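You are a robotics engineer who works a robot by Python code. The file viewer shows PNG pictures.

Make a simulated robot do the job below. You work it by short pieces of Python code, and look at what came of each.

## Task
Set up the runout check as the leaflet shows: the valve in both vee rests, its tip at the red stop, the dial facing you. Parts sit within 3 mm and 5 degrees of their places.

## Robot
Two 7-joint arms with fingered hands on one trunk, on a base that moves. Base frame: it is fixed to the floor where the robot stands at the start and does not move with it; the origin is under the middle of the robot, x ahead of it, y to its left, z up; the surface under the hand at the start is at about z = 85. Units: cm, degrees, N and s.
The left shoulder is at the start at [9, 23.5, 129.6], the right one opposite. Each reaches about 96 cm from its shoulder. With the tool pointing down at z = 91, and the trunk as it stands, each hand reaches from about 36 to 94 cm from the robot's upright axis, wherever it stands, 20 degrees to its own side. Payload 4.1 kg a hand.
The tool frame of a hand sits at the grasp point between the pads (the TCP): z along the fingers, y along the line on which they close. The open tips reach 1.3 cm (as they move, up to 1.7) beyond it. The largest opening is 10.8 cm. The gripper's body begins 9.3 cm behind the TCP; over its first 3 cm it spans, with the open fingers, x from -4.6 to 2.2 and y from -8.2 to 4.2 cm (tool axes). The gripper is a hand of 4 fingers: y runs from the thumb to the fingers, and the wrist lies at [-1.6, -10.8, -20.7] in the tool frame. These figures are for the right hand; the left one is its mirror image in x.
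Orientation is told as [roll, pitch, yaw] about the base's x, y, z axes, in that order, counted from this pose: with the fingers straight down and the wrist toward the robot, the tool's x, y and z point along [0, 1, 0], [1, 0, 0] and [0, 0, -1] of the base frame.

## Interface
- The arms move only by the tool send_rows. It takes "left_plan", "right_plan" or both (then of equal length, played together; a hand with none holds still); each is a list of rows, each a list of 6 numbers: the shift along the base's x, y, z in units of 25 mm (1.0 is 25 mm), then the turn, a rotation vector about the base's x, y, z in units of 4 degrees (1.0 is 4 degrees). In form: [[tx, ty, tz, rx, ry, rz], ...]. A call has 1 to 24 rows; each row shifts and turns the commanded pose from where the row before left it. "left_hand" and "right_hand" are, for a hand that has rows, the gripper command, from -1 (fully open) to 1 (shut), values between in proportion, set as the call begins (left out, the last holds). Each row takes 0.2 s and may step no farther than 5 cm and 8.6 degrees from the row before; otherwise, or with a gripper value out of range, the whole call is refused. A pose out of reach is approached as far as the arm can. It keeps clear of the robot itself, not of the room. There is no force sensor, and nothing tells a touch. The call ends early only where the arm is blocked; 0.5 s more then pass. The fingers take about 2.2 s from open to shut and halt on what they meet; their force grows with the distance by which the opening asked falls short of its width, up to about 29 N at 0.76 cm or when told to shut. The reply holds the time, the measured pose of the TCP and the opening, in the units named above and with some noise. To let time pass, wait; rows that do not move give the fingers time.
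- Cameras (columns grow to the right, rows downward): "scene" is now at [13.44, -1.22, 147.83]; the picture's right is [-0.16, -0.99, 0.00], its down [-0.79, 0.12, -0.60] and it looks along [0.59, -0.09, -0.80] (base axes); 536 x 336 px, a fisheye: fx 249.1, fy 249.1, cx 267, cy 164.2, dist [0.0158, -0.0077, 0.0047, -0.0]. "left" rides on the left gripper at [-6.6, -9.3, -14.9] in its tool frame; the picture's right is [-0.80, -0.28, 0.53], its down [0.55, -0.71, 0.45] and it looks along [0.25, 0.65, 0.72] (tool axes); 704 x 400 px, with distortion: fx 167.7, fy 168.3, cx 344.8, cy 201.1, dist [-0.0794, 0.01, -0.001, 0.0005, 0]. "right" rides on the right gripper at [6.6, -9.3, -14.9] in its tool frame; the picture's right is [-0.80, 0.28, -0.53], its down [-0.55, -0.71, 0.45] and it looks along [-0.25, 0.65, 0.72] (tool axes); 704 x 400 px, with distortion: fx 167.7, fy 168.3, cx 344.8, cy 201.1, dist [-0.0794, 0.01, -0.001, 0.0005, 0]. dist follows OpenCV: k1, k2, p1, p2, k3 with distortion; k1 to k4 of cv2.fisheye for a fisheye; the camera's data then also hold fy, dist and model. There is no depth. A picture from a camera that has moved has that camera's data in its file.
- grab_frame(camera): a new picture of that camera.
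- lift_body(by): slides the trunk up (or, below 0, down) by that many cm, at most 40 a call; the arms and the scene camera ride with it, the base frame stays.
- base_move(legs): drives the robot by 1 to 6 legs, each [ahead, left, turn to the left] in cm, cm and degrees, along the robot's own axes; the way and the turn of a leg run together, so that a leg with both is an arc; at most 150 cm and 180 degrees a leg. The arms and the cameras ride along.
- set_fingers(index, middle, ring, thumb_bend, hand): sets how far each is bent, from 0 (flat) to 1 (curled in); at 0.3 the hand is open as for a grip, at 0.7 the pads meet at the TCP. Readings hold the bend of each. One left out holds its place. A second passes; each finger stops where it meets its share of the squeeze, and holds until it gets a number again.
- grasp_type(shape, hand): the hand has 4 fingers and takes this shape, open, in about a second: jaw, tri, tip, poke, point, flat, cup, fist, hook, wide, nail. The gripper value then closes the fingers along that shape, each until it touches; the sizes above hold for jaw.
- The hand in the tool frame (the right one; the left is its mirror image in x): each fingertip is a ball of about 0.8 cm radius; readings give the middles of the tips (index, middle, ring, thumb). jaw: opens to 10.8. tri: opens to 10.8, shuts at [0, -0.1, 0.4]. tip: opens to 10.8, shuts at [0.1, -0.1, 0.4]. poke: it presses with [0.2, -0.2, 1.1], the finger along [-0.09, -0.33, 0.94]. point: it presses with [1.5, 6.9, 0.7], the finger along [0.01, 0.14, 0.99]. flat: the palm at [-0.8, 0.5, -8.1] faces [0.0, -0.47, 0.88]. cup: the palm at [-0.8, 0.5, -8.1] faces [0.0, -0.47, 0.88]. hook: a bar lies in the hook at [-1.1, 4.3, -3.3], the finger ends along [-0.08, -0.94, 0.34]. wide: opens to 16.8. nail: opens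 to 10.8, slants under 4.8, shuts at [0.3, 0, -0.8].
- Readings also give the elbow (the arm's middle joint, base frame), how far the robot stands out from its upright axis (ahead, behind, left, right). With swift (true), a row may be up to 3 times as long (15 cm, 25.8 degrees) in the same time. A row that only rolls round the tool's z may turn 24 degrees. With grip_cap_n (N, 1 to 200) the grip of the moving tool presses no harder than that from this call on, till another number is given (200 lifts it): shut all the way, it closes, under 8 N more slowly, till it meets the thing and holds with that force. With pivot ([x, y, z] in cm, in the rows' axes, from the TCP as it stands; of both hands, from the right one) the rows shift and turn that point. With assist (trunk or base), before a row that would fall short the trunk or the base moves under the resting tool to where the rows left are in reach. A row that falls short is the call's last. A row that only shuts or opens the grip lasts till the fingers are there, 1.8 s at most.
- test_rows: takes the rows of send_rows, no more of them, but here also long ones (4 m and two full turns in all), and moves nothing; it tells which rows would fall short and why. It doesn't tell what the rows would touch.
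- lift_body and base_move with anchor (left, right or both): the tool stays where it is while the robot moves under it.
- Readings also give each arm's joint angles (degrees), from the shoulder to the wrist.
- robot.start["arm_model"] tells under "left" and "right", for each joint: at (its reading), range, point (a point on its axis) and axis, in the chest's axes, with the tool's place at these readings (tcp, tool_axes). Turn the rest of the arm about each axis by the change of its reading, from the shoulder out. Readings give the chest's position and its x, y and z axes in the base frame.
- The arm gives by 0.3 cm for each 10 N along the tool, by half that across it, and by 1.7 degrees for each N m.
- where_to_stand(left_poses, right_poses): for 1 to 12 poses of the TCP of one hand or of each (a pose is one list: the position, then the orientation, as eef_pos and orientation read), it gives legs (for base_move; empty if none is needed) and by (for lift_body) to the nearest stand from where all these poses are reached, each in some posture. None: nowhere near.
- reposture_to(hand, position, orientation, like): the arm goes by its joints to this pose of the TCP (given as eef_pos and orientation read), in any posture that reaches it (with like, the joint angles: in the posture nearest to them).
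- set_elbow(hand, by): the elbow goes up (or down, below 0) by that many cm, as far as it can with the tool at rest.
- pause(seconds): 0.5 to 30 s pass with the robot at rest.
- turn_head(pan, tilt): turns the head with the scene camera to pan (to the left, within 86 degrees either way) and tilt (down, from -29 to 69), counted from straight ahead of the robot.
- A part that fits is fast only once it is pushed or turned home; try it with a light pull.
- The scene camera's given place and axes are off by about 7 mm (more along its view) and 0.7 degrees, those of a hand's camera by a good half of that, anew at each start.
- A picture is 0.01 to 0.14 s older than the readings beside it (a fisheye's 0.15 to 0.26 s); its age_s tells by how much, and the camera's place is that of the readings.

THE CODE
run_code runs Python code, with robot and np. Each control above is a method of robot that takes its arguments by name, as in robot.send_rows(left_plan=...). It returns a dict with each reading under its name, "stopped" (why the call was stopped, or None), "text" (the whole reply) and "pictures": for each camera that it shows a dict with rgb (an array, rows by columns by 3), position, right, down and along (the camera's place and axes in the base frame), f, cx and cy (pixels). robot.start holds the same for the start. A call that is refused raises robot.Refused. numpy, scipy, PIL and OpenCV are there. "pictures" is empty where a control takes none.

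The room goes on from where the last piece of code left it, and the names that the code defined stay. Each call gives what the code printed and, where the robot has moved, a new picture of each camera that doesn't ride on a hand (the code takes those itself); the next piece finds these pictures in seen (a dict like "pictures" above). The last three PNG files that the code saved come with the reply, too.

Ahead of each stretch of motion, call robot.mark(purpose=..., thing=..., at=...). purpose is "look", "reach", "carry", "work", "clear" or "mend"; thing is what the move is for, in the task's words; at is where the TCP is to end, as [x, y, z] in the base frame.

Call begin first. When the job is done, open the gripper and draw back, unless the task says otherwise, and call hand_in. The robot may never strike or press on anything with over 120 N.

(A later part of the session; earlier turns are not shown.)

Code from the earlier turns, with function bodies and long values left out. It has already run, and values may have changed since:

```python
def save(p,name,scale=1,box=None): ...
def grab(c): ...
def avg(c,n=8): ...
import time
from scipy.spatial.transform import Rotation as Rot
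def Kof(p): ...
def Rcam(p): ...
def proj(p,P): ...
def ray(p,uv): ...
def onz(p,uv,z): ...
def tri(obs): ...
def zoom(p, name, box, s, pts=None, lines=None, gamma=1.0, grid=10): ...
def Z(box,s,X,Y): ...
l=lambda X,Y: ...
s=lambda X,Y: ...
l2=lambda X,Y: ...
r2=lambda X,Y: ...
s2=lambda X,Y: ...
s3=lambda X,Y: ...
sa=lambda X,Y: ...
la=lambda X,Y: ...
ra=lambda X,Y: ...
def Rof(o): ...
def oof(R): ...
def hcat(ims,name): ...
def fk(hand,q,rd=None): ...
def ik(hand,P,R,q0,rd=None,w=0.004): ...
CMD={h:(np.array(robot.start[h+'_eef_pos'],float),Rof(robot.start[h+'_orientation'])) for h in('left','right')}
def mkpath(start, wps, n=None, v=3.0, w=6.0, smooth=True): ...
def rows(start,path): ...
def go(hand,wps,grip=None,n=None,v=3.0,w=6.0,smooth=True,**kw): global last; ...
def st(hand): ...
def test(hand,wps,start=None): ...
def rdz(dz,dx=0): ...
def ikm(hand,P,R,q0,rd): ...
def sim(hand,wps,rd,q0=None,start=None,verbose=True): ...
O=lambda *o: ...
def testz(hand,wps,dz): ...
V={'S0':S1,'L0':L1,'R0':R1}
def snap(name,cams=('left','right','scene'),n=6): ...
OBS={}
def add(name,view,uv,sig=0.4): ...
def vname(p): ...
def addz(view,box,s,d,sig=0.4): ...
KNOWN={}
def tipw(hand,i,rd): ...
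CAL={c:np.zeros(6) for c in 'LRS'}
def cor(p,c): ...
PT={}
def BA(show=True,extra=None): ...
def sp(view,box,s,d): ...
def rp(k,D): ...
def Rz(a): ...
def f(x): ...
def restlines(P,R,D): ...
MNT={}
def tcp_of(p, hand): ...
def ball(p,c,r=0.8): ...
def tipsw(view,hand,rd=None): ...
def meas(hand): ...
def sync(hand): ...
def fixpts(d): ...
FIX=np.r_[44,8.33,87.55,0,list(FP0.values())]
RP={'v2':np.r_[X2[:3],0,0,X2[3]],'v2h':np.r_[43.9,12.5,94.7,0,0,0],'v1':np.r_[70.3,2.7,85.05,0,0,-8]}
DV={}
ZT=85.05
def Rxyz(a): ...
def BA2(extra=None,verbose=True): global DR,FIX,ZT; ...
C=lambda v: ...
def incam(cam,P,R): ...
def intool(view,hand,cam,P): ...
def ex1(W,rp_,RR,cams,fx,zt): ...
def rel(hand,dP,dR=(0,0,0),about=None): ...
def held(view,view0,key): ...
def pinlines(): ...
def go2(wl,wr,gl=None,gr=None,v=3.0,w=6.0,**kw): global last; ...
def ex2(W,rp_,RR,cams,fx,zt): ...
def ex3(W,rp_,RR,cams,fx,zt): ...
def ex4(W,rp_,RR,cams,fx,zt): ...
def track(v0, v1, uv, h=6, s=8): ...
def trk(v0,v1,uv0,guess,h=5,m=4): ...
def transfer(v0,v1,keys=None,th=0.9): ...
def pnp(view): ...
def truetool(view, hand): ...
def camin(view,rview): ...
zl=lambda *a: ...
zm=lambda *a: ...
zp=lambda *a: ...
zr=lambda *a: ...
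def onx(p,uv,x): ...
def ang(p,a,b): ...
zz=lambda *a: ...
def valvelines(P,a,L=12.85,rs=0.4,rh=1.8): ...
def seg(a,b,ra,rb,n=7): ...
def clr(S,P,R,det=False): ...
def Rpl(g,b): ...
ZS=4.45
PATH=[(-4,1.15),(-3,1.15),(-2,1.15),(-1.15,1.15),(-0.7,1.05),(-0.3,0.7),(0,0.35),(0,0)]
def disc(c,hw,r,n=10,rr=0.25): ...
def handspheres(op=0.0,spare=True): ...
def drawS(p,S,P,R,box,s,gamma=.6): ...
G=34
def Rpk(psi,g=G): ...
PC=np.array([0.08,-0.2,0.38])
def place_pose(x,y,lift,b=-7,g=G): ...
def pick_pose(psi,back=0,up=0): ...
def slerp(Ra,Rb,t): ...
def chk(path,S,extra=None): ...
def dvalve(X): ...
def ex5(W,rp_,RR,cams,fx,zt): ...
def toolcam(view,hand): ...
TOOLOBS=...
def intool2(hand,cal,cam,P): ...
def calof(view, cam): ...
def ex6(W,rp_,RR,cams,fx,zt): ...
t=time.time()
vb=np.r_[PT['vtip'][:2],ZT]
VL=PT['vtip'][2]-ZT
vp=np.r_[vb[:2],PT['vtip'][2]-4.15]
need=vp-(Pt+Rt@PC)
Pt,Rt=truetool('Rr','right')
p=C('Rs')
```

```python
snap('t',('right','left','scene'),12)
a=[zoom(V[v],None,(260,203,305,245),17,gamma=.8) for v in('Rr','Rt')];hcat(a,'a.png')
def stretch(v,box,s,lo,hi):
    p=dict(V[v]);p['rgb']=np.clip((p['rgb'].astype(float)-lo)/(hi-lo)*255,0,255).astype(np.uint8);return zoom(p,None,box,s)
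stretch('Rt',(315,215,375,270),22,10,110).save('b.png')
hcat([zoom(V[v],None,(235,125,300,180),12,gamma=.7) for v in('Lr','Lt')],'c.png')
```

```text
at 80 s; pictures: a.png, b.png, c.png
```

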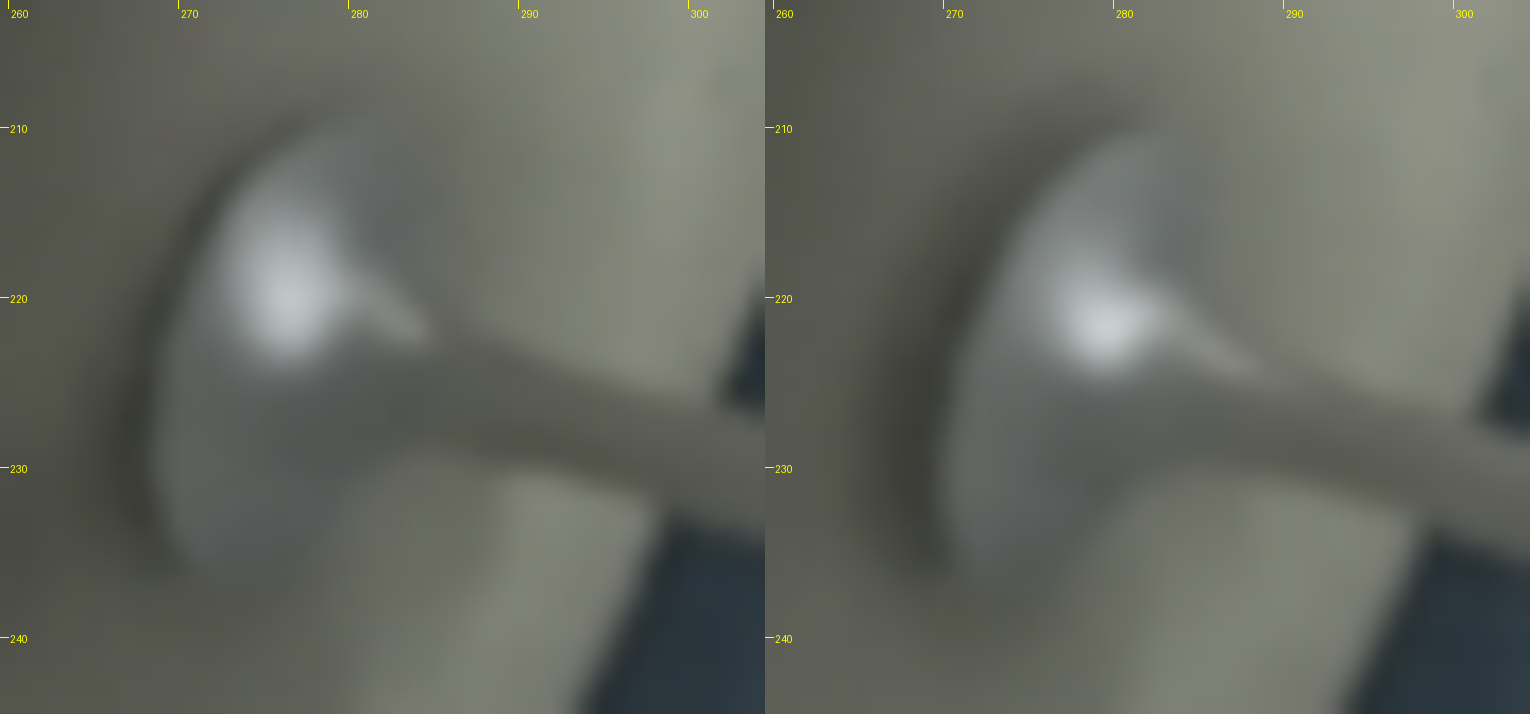

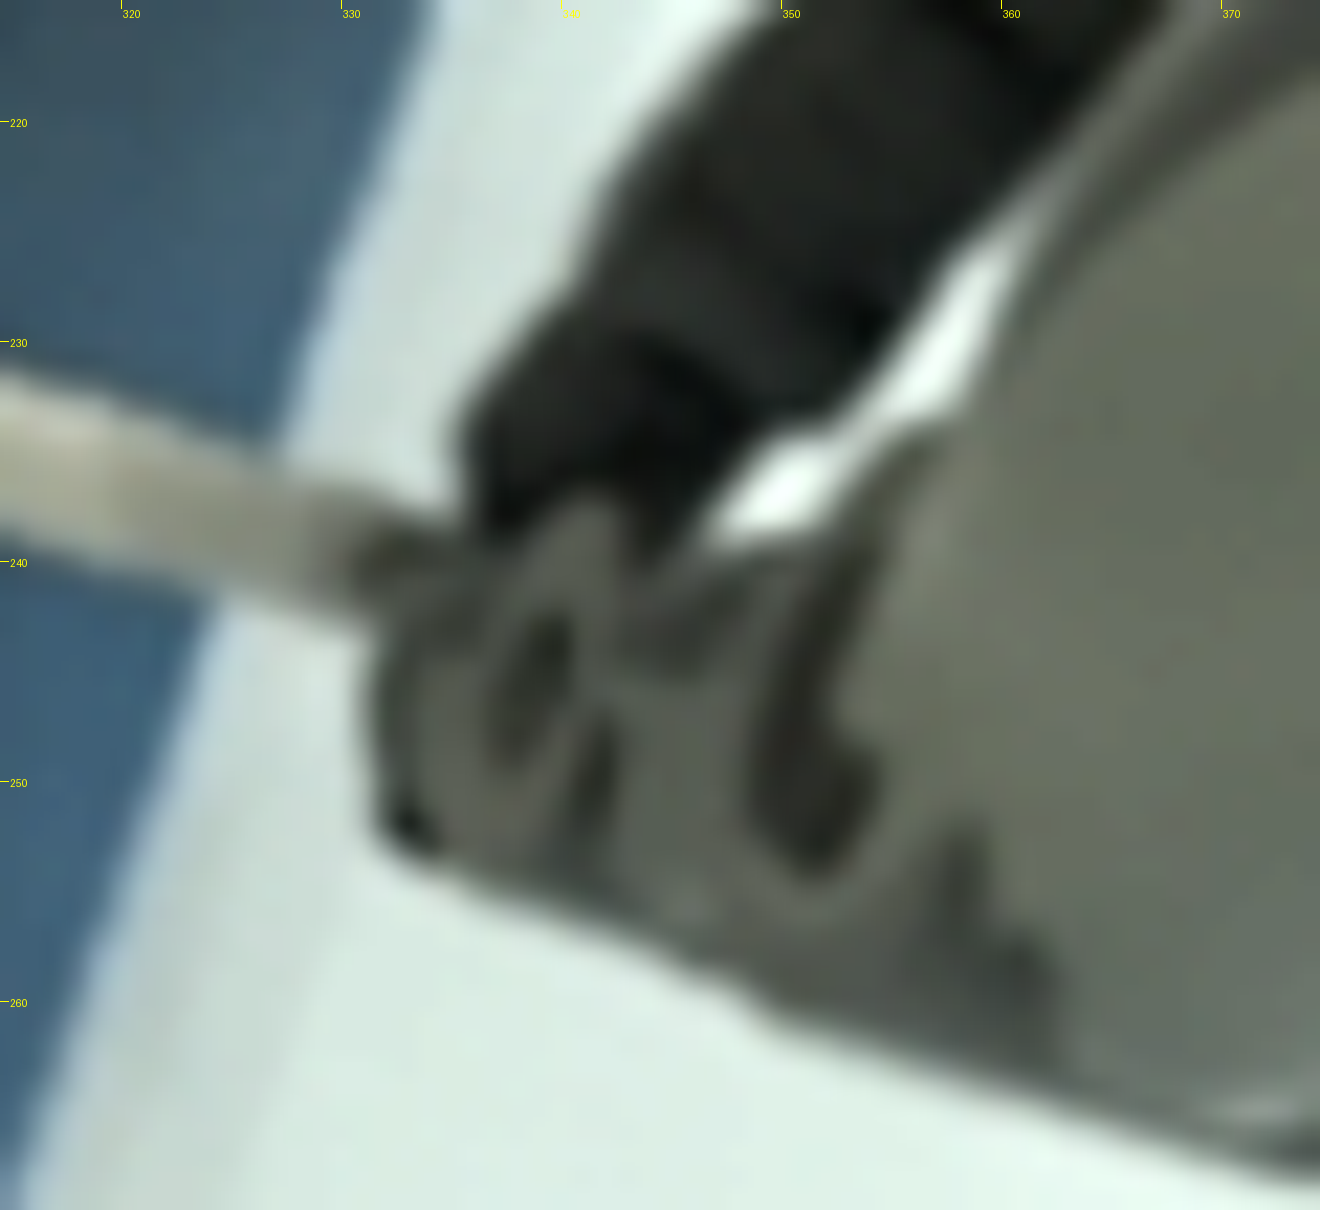

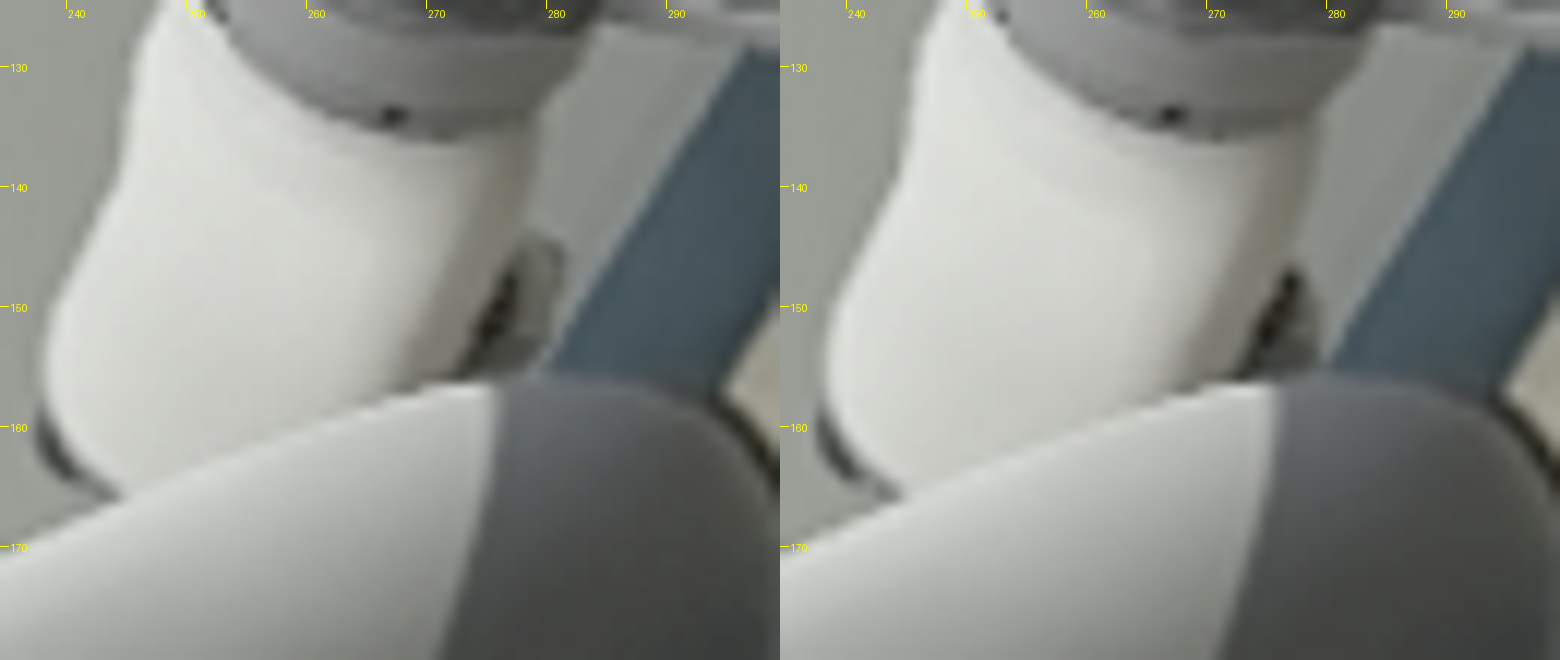

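```python
robot.mark(purpose='mend',thing='valve',at=[77.0,15.3,94.0])
nv=CMD['right'][1]@np.array([-np.sin(np.radians(G)),0,np.cos(np.radians(G))]);print(nv)
d=nv*0.48
last=robot.send_rows(right_plan=[[0]*6]*4+[[float(x) for x in np.r_[d/2/2.5,0,0,0]]]*2+[[0]*6]*2,right_hand=0.58);CMD['right']=rel('right',d);st('right')
snap('u',('right',),8)
p=C('Ru');Pt,Rt=truetool('Ru','right');print('off',Rt.T@(vp-Pt)-PC)
zoom(p,'a.png',(255,195,375,275),13,gamma=.6,lines=valvelines(vb,[0,0,1],VL)+[ball(p,Pt+Rt@PC,.15)])
```

```text
[ 0.98 -0.17  0.  ]
right t 82.3 pos [76.96, 15.12, 94.06] [-56.0, 0.0, 80.2] cmd [77.1  15.33 93.97] [-56.   0.  80.] open 1.94 tips [[0.03, 1.91, 0.48], [-0.92, -0.41, -5.1], [-2.68, -0.88, -6.02], [-0.11, -1.94, 0.38]] q [55.5, 1.8, -84.1, 40.3, -28.0, -19.7, 37.3] elb [38.57, -17.09, 119.19] chest [0.42, 0.27, 141.37] [-0.38, -0.22, 0.2]
off [ 0.46  0.15 -0.45]
at 82 s; pictures: scene, a.png
```

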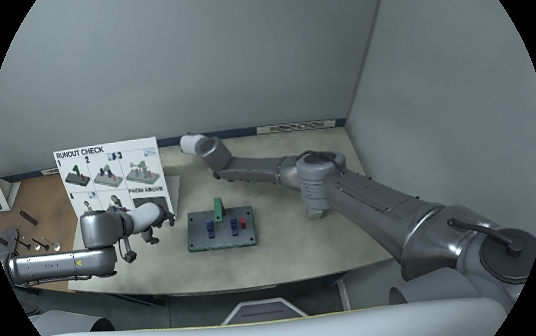

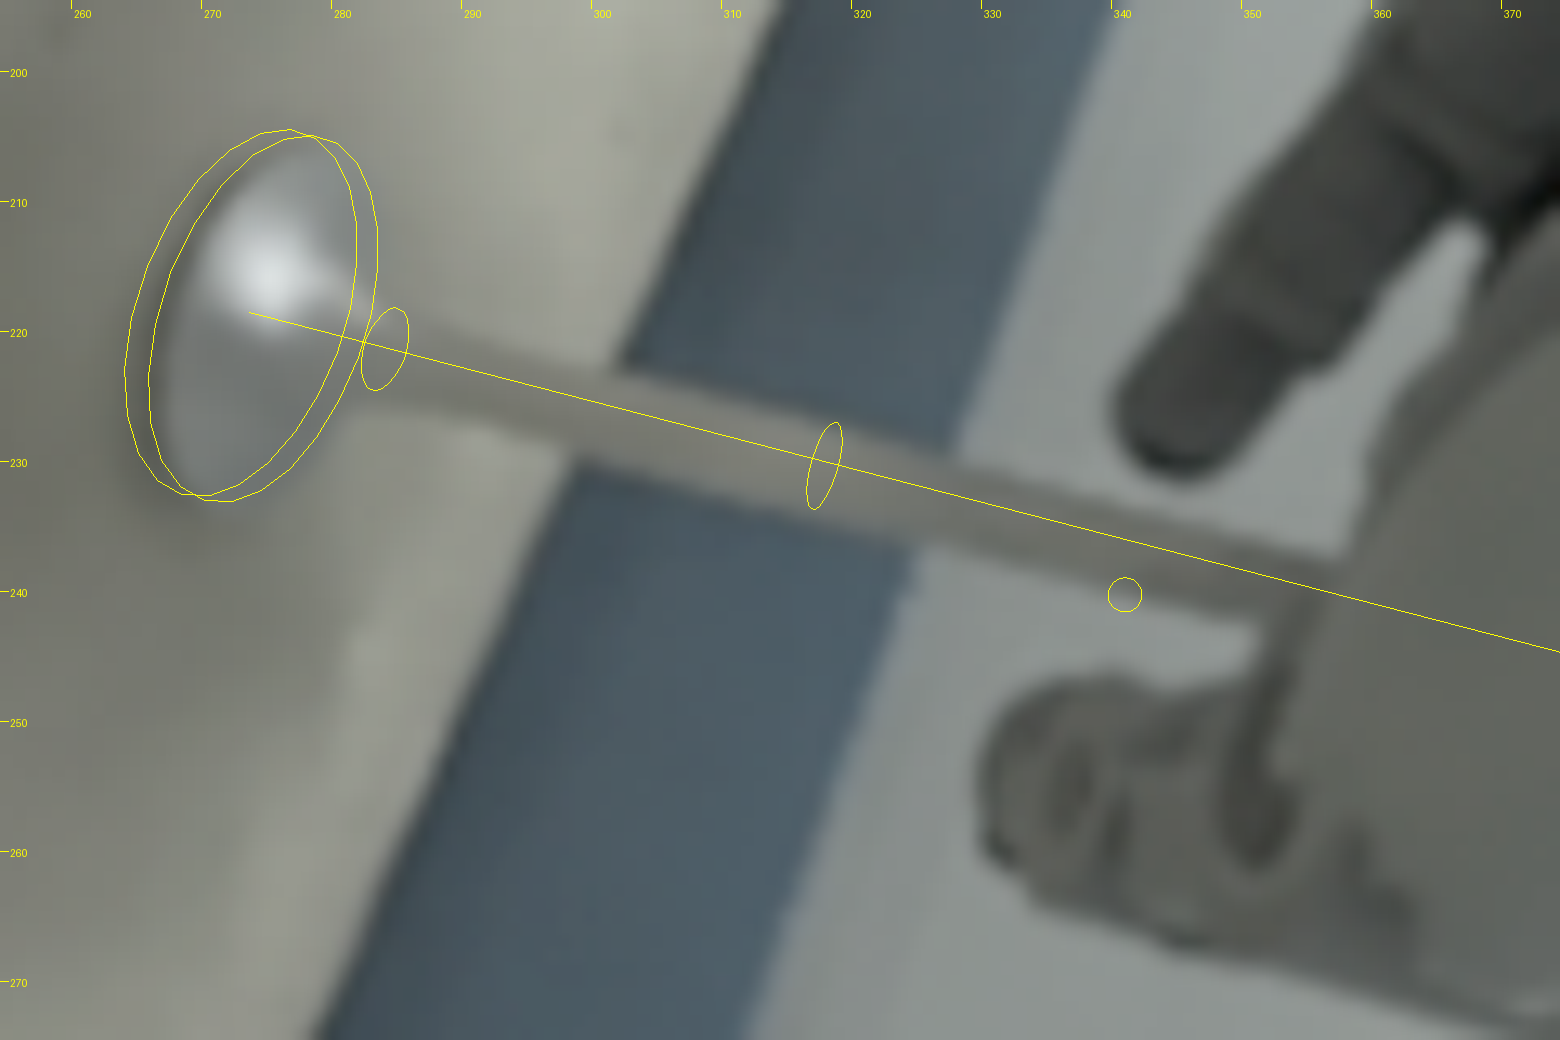

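```python
robot.mark(purpose='reach',thing='valve',at=[77.0,15.2,94.0])
last=robot.send_rows(right_plan=[[0]*6],right_hand=1,grip_cap_n=7);st('right')
snap('v',('right',),8)
a=[zoom(V[v],None,(258,198,303,240),17,gamma=.8) for v in('Ru','Rv')];hcat(a,'b.png')
zoom(C('Ru')|{'rgb':V['Rv']['rgb']},'a.png',(255,195,375,275),13,gamma=.6,lines=valvelines(vb,[0,0,1],VL))
```

```text
right t 83.8 pos [76.94, 15.15, 94.08] [-56.0, 0.0, 80.2] cmd [77.1  15.33 93.97] [-56.   0.  80.] open 0.01 tips [[0.14, 0.5, 0.39], [-0.92, -0.3, -5.7], [-2.66, -0.69, -6.49], [0.14, -0.7, 0.34]] q [55.5, 1.8, -84.1, 40.3, -28.0, -19.7, 37.2] elb [38.57, -17.09, 119.19] chest [0.41, 0.27, 141.37] [-0.38, -0.22, 0.2]
at 84 s; pictures: scene, b.png, a.png
```

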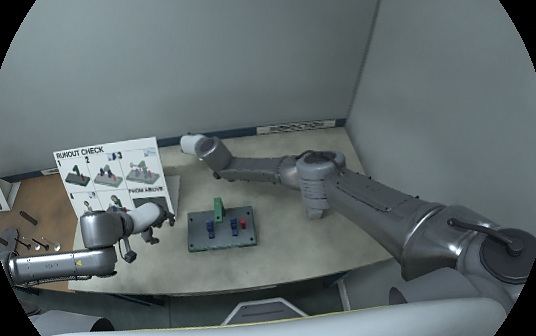

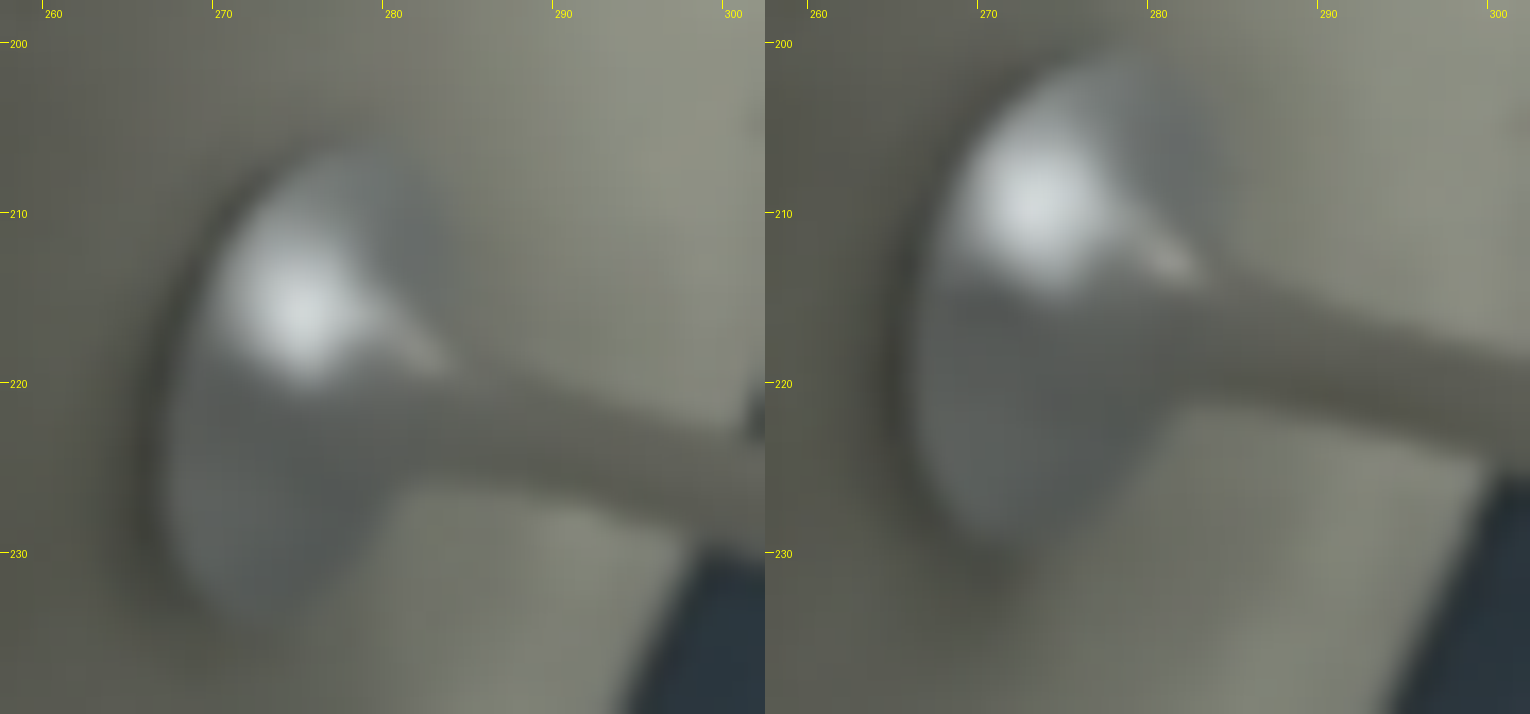

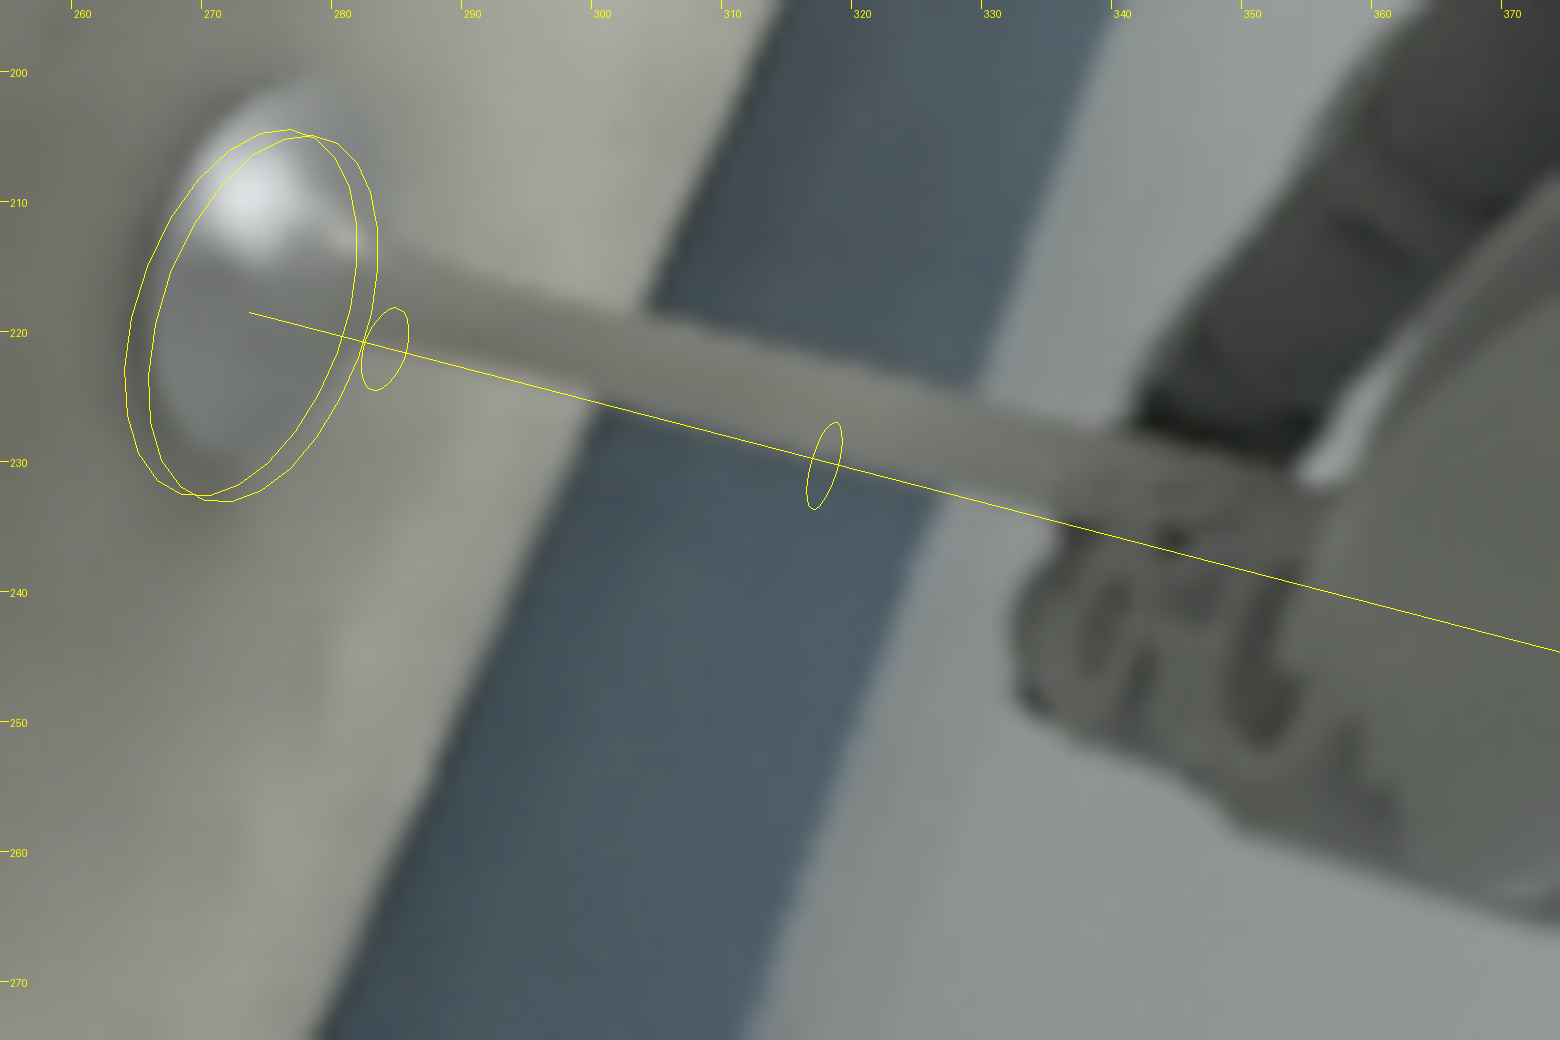

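```python
def shiftS(S,n,g):
    S=S.copy();S[:,:3]-=n*np.array([-np.sin(np.radians(g)),0,np.cos(np.radians(g))]);return S
ys=np.arange(-3.5,1.5,0.05)
for spare in(True,False):
  for b in(-10,0,15):
    for g in(15,25,34,45):
        S=shiftS(handspheres(-0.33,spare),-1.15,g);So=shiftS(handspheres(0.4,spare),-1.15,g);R=Rpl(g,b)
        ce=np.array([min(clr(S,np.array([x,y,ZS+z]),R) for x,z in PATH[:4]) for y in ys]);cf=np.array([min(clr(S,np.array([0,y,ZS]),R),clr(So,np.array([0,y,ZS]),R)) for y in ys])
        i=np.minimum(ce,cf).argmax()
        print(spare,'b%d g%d both %.2f at %.2f | entry %.2f at %.2f | seat %.2f at %.2f'%(b,g,min(ce[i],cf[i]),ys[i],ce.max(),ys[ce.argmax()],cf.max(),ys[cf.argmax()]))
snap('w',('right','scene'),12)
stretch('Rw',(315,210,375,265),22,20,130).save('b.png')
```

```text
True b-10 g15 both -0.07 at -1.75 | entry 0.19 at -2.00 | seat 0.02 at -1.65
True b-10 g25 both -0.09 at -1.05 | entry 0.20 at -1.75 | seat 0.02 at -0.85
True b-10 g34 both -0.10 at -0.45 | entry -0.10 at -0.45 | seat 0.08 at -0.15
True b-10 g45 both -0.45 at 0.30 | entry -0.44 at 0.15 | seat -0.26 at 0.60
True b0 g15 both -0.05 at -1.75 | entry 0.22 at -2.00 | seat -0.04 at -1.70
True b0 g25 both -0.11 at -1.55 | entry 0.48 at -1.60 | seat -0.10 at -0.90
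True b0 g34 both -0.08 at -0.55 | entry 0.01 at -0.65 | seat 0.02 at -0.40
True b0 g45 both -0.35 at 0.40 | entry -0.15 at 0.10 | seat -0.26 at 0.60
True b15 g15 both -0.03 at -1.75 | entry 0.16 at -1.95 | seat -0.03 at -1.75
True b15 g25 both -0.05 at -1.50 | entry 0.35 at -1.65 | seat -0.04 at -1.10
True b15 g34 both -0.12 at -0.75 | entry 0.47 at -1.50 | seat -0.09 at -0.65
True b15 g45 both -0.48 at 0.25 | entry -0.09 at -0.25 | seat -0.34 at 0.55
False b-10 g15 both -0.07 at -1.75 | entry 0.19 at -2.00 | seat 0.02 at -1.65
False b-10 g25 both -0.09 at -1.05 | entry 0.39 at -1.50 | seat 0.02 at -0.85
False b-10 g34 both -0.00 at -0.50 | entry 0.55 at -1.05 | seat 0.15 at -0.25
False b-10 g45 both 0.16 at 0.05 | entry 0.67 at -0.50 | seat 0.37 at 0.40
False b0 g15 both -0.05 at -1.75 | entry 0.22 at -2.00 | seat -0.04 at -1.70
False b0 g25 both -0.11 at -1.55 | entry 0.48 at -1.60 | seat -0.10 at -0.90
False b0 g34 both -0.05 at -0.60 | entry 0.60 at -1.30 | seat 0.02 at -0.40
False b0 g45 both 0.06 at -0.05 | entry 0.66 at -0.80 | seat 0.28 at 0.20
False b15 g15 both -0.03 at -1.75 | entry 0.16 at -1.95 | seat -0.03 at -1.75
False b15 g25 both -0.05 at -1.50 | entry 0.35 at -1.65 | seat -0.04 at -1.10
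False b15 g34 both -0.12 at -0.75 | entry 0.47 at -1.50 | seat -0.00 at -0.50
False b15 g45 both -0.09 at -0.25 | entry 0.57 at -1.20 | seat 0.16 at 0.05
at 84 s; pictures: b.png
```

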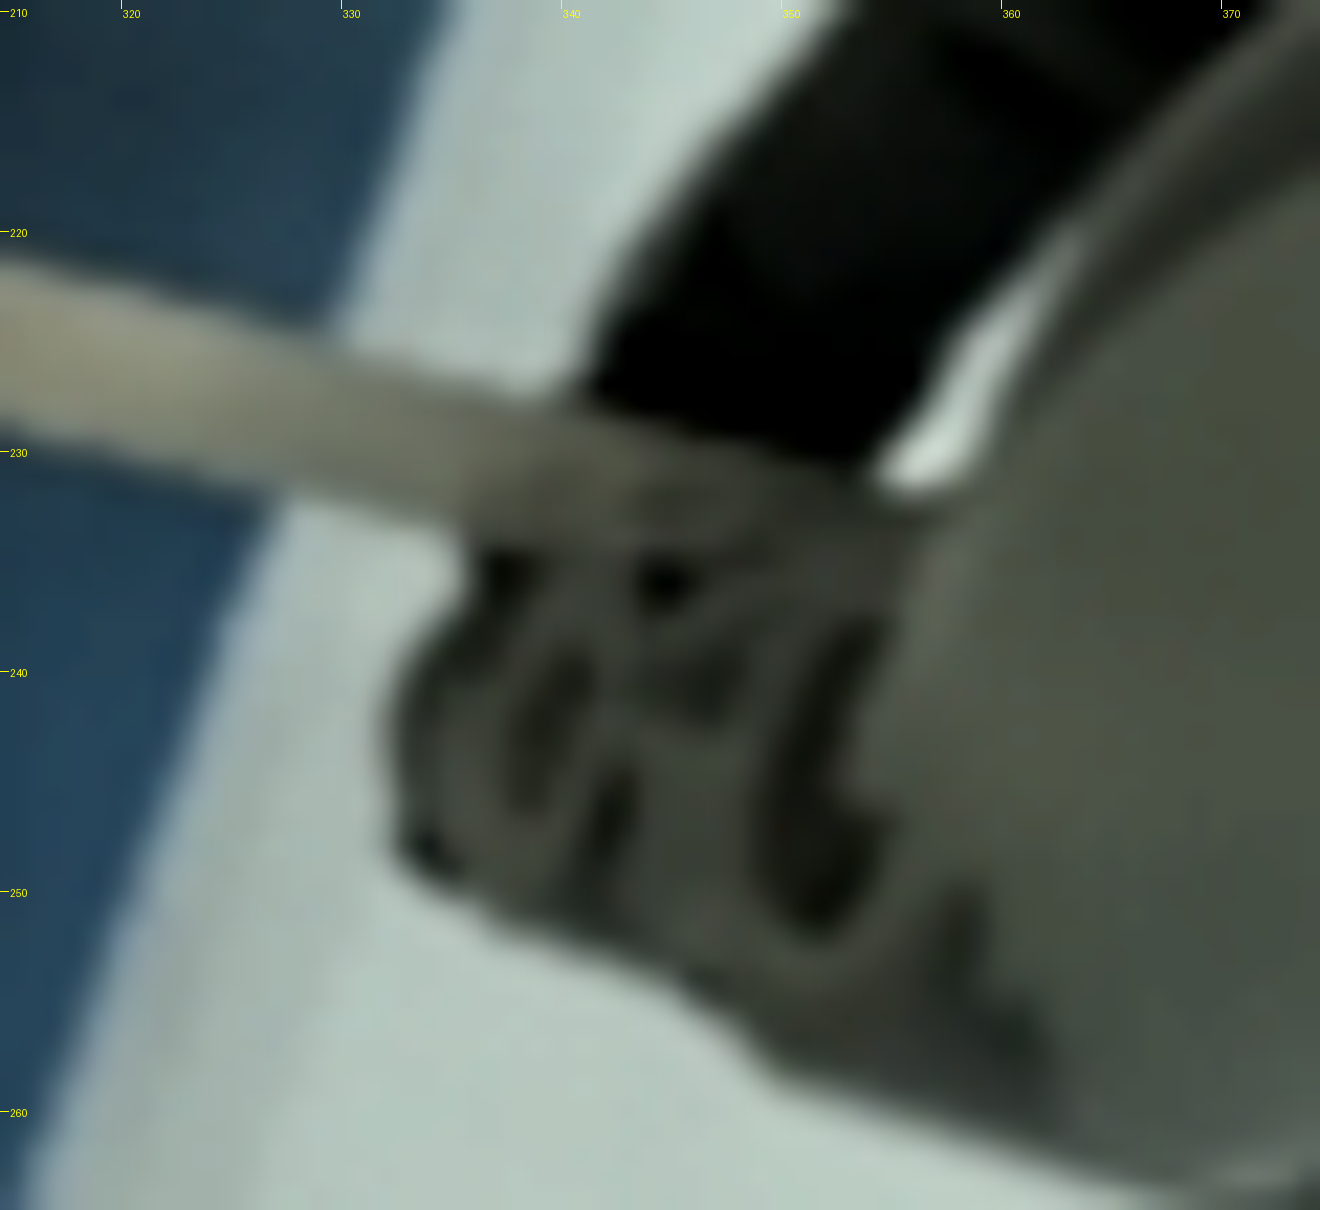

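```python
robot.mark(purpose='mend',thing='valve',at=[76.1,15.6,94.0])
yv=CMD['right'][1][:,1];d=-0.96*nv+0.3*yv;print(d)
last=robot.send_rows(right_plan=[[0]*6]*3+[[float(x) for x in np.r_[d/3/2.5,0,0,0]]]*3+[[0]*6]*2,right_hand=0.62);CMD['right']=rel('right',d);st('right')
snap('x',('right',),10)
def gray(v): return V[v]['rgb'].astype(np.float32).mean(2)
from scipy.ndimage import map_coordinates
def edge(v,p0,dirn,L=4,sign=1,ch=None):
    g=gray(v) if ch is None else V[v]['rgb'][...,ch].astype(np.float32)
    dirn=np.array(dirn,float)/np.linalg.norm(dirn);t=np.arange(-L,L+.01,.05);n_=np.array([-dirn[1],dirn[0]])
    pr=np.mean([map_coordinates(g,[p0[1]+t*dirn[1]+k*n_[1],p0[0]+t*dirn[0]+k*n_[0]],order=3) for k in(-1,0,1)],0)
    gr=sign*np.gradient(pr);i=gr.argmax();w=np.clip(gr-0.5*gr[i],0,None)*(np.abs(t-t[i])<1.5)
    return np.array(p0)+dirn*(w@t/w.sum())
def stemline(v,y0):
    out=[]
    for u in(308,314,320):
        c=y0+(u-314)*0.26;a=edge(v,(u,c-3.3),(0,1),2.5,1,0);b=edge(v,(u,c+3.3),(0,1),2.5,-1,0);out.append(((a[1]+b[1])/2,b[1]-a[1]))
    return np.array(out)
def rim(v,c):
    return np.array([edge(v,np.array(c)+k*np.array([-.26,.97]),(0.97,.26),2.5,1) for k in(-5,0,5)])
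for v,y0,c in(('Rr',233.2,(269,222)),('Ru',230,(267.5,219)),('Rv',224.5,(266.5,214)),('Rx',231.5,(268,220.5))):
    s_=stemline(v,y0);r_=rim(v,c);print(v,s_.mean(0),(r_@[.97,.26]).mean())
hcat([zoom(V[v],None,(258,200,360,265),7,gamma=.7) for v in('Rr','Rx')],'a.png')
```

```text
[-0.89  0.46 -0.  ]
right t 86.4 pos [76.11, 15.65, 94.2] [-56.0, 0.0, 80.2] cmd [76.2  15.79 93.97] [-56.   0.  80.] open 1.83 tips [[-0.03, 1.84, 0.55], [-0.96, -0.51, -5.09], [-2.64, -0.87, -6.02], [-0.11, -1.91, 0.39]] q [55.3, 2.5, -85.1, 43.6, -25.9, -22.3, 35.7] elb [39.01, -17.41, 119.06] chest [0.4, 0.26, 141.37] [-0.38, -0.22, 0.2]
Rr [233.16   7.35] 319.77026757496134
Ru [229.85   7.44] 317.47187607231155
Rv [224.91   7.72] 315.0025884681302
Rx [231.89   7.48] 317.78244830826907
at 86 s; pictures: scene, a.png
```

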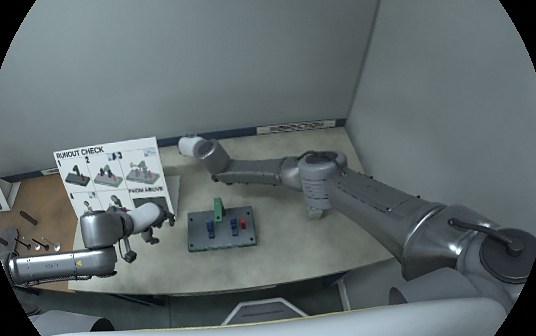

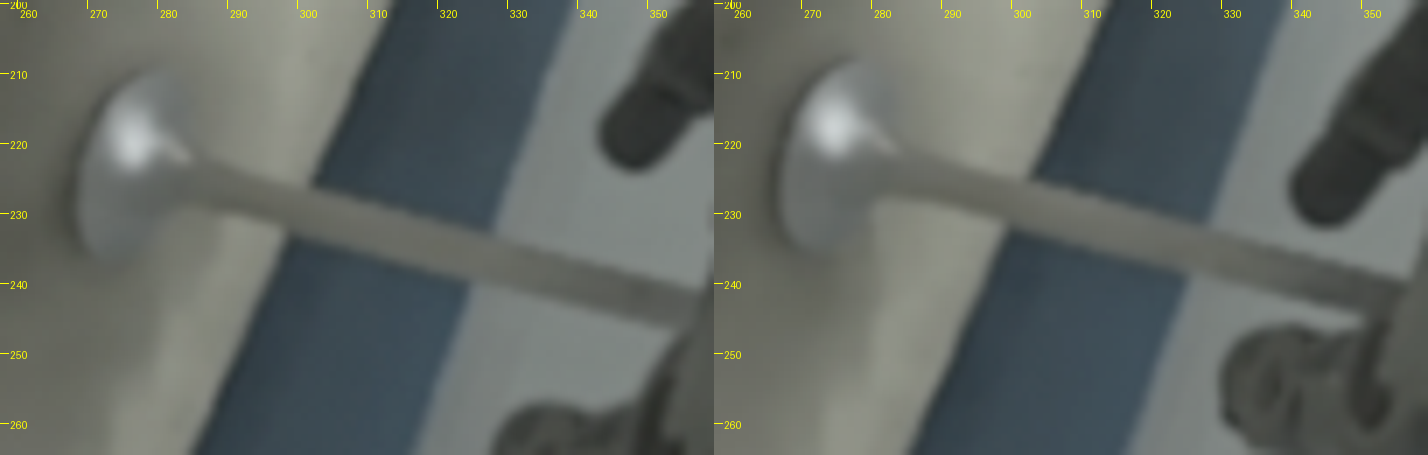

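```python
robot.mark(purpose='reach',thing='valve',at=[76.1,15.65,94.1])
last=robot.send_rows(right_plan=[[0]*6]*4,right_hand=0.85,grip_cap_n=7);st('right')
snap('y',('right',),10)
for v,y0,c in(('Rx',231.5,(268,220.5)),('Ry',231.5,(268,220.5))):
    s_=stemline(v,y0);r_=rim(v,c);print(v,s_.mean(0),(r_@[.97,.26]).mean())
p=toolcam('Ry','right');T_=np.array(last['right_fingertips'])
p2=dict(p);p2['rgb']=np.clip((p['rgb'].astype(float)-20)/110*255,0,255).astype(np.uint8)
hcat([zoom(p2,None,(320,215,365,265),17),zoom(p2,None,(320,215,365,265),17,lines=[ball(p,T_[0],.7),ball(p,T_[3],.8)])],'a.png')
```

```text
right t 87.9 pos [76.1, 15.68, 94.22] [-56.0, 0.0, 80.2] cmd [76.2  15.79 93.97] [-56.   0.  80.] open 0.77 tips [[0.09, 0.96, 0.38], [-1.0, -0.35, -5.84], [-2.7, -0.7, -6.62], [0.08, -1.11, 0.34]] q [55.3, 2.5, -85.1, 43.6, -25.9, -22.3, 35.7] elb [39.01, -17.41, 119.06] chest [0.4, 0.27, 141.37] [-0.38, -0.22, 0.2]
Rx [231.89   7.48] 317.78244830826907
Ry [232.12   7.41] 317.6834050510685
at 88 s; pictures: scene, a.png
```

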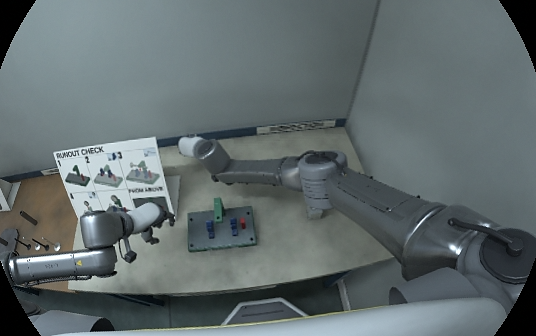

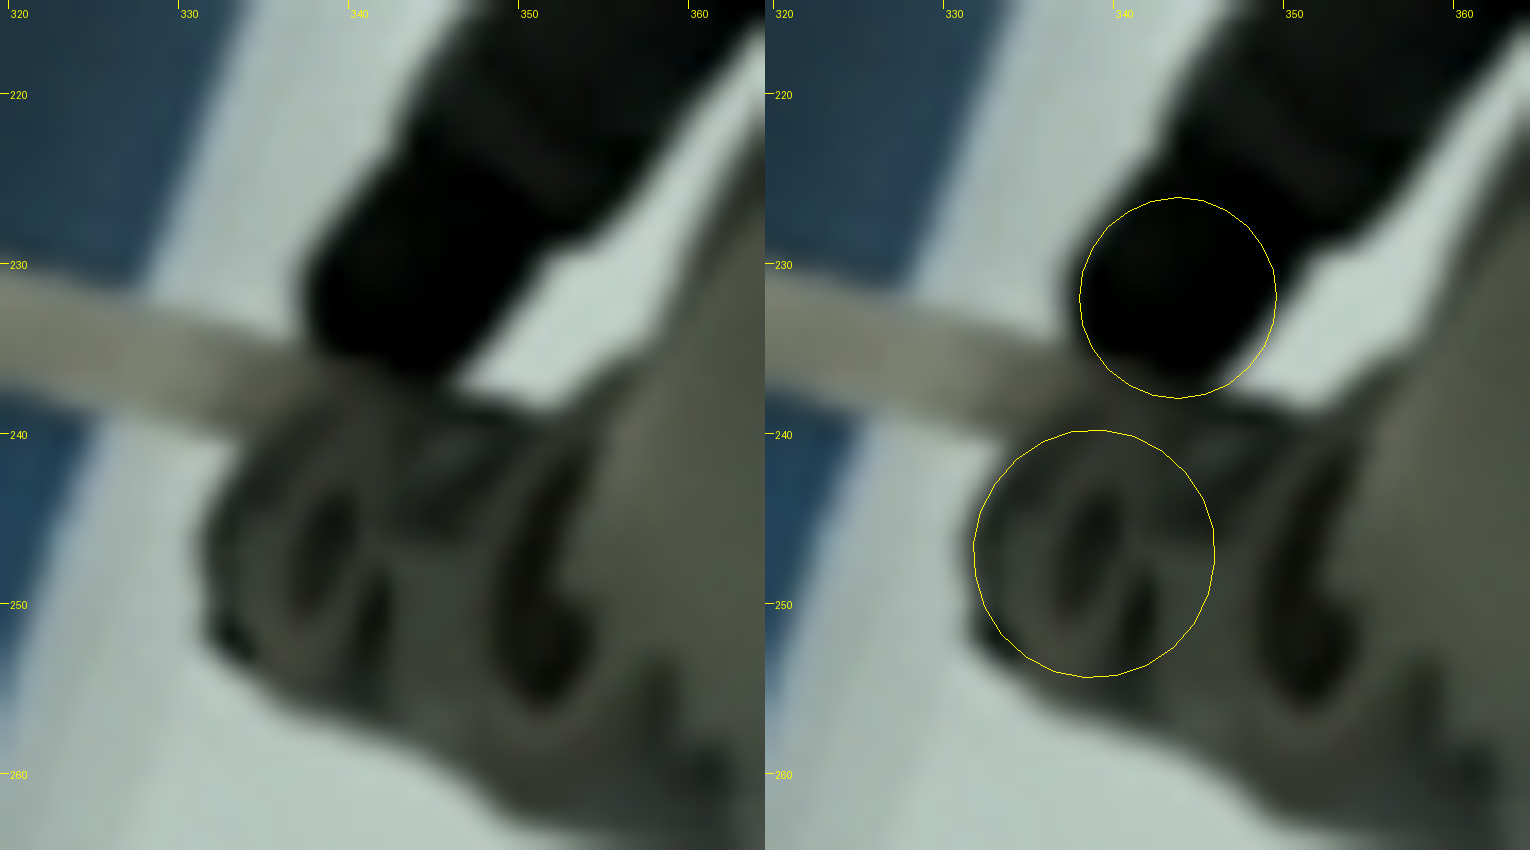

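```python
def vstate(name,n=8,y0=232,c=(268,220.5)):
    snap(name,('right',),n);v='R'+name;s_=stemline(v,y0);r_=rim(v,c);print(v,s_.mean(0),(r_@[.97,.26]).mean())
last=robot.send_rows(right_plan=[[0]*6],right_hand=1,grip_cap_n=7);st('right')
vstate('z')
hcat([stretch(v,(258,200,365,265),7,20,130) for v in('Ry','Rz')],'a.png')
```

```text
right t 88.6 pos [76.1, 15.68, 94.24] [-56.0, 0.0, 80.2] cmd [76.2  15.79 93.97] [-56.   0.  80.] open 0.66 tips [[0.2, 0.86, 0.47], [-0.86, -0.16, -6.21], [-2.69, -0.49, -6.88], [0.18, -1.01, 0.23]] q [55.3, 2.5, -85.1, 43.6, -25.9, -22.4, 35.7] elb [39.01, -17.41, 119.06] chest [0.39, 0.27, 141.37] [-0.38, -0.22, 0.2]
Rz [231.93   7.45] 317.6841099217908
at 89 s; pictures: scene, a.png
```

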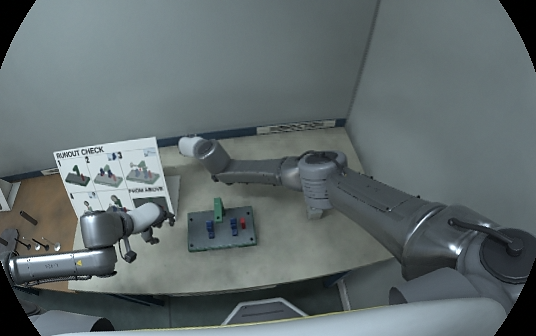

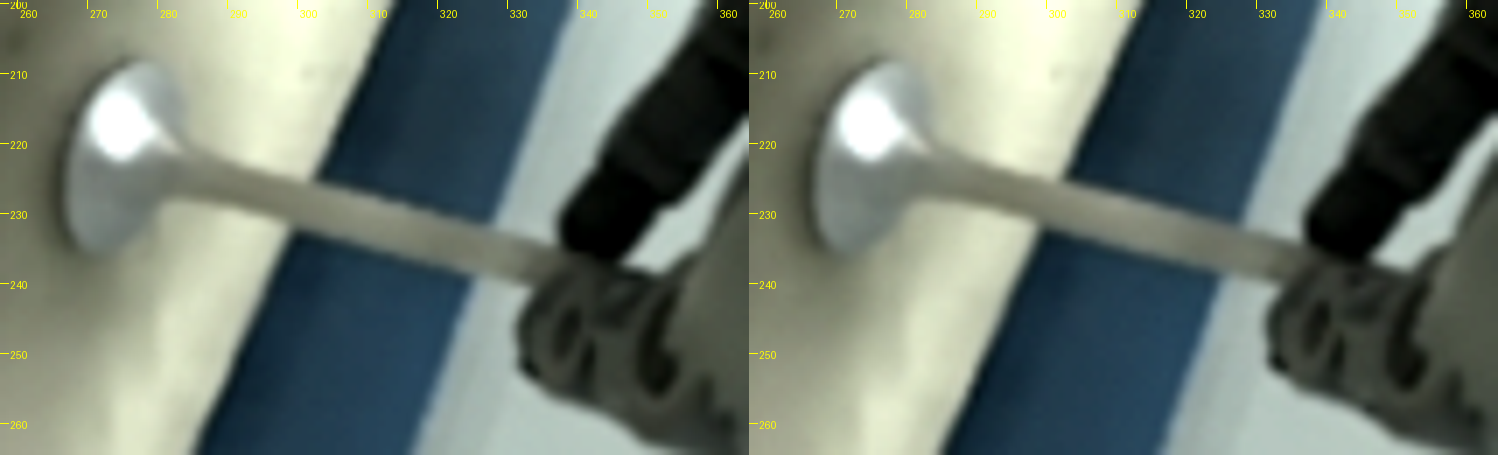

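```python
for i in range(2):
    last=robot.pause(seconds=2);print(last['clock'],last['right_opening'],last['right_fingertips']);vstate('z%d'%i)
```

```text
90.6 0.71 [[0.09, 0.98, 0.43], [-0.85, -0.27, -5.96], [-2.66, -0.57, -6.73], [0.08, -1.12, 0.24]]
Rz0 [232.1    7.41] 317.7934280606264
92.6 0.71 [[0.09, 0.98, 0.43], [-0.85, -0.27, -5.96], [-2.66, -0.57, -6.73], [0.08, -1.12, 0.24]]
Rz1 [232.11   7.47] 317.8188866340742
at 93 s; pictures: scene
```

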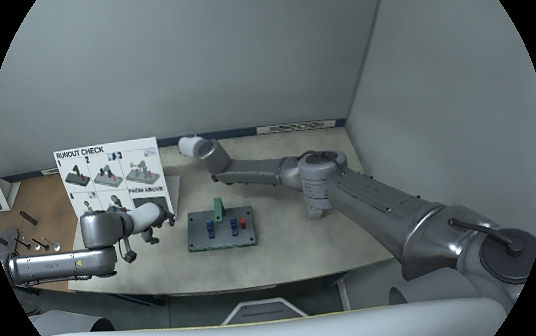

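```python
last=robot.send_rows(right_plan=[[0]*6]*6,grip_cap_n=14);st('right');vstate('A')
last=robot.pause(seconds=1.5);print(last['clock'],last['right_opening'],last['right_fingertips']);vstate('B')
hcat([stretch(v,(320,215,365,265),17,20,130) for v in('Rz1','RB')],'a.png')
```

```text
right t 93.9 pos [76.09, 15.68, 94.23] [-56.0, 0.0, 80.2] cmd [76.2  15.79 93.97] [-56.   0.  80.] open 0.4 tips [[0.09, 0.84, 0.34], [-0.94, -0.15, -6.26], [-2.64, -0.51, -7.04], [0.08, -1.04, 0.29]] q [55.3, 2.5, -85.1, 43.6, -25.9, -22.3, 35.7] elb [39.01, -17.41, 119.06] chest [0.39, 0.27, 141.37] [-0.38, -0.22, 0.2]
RA [232.28   7.35] 317.8577688745645
95.4 0.4 [[0.09, 0.84, 0.34], [-0.94, -0.15, -6.26], [-2.64, -0.51, -7.04], [0.08, -1.04, 0.29]]
RB [232.27   7.36] 317.85979846739264
at 95 s; pictures: scene, a.png
```

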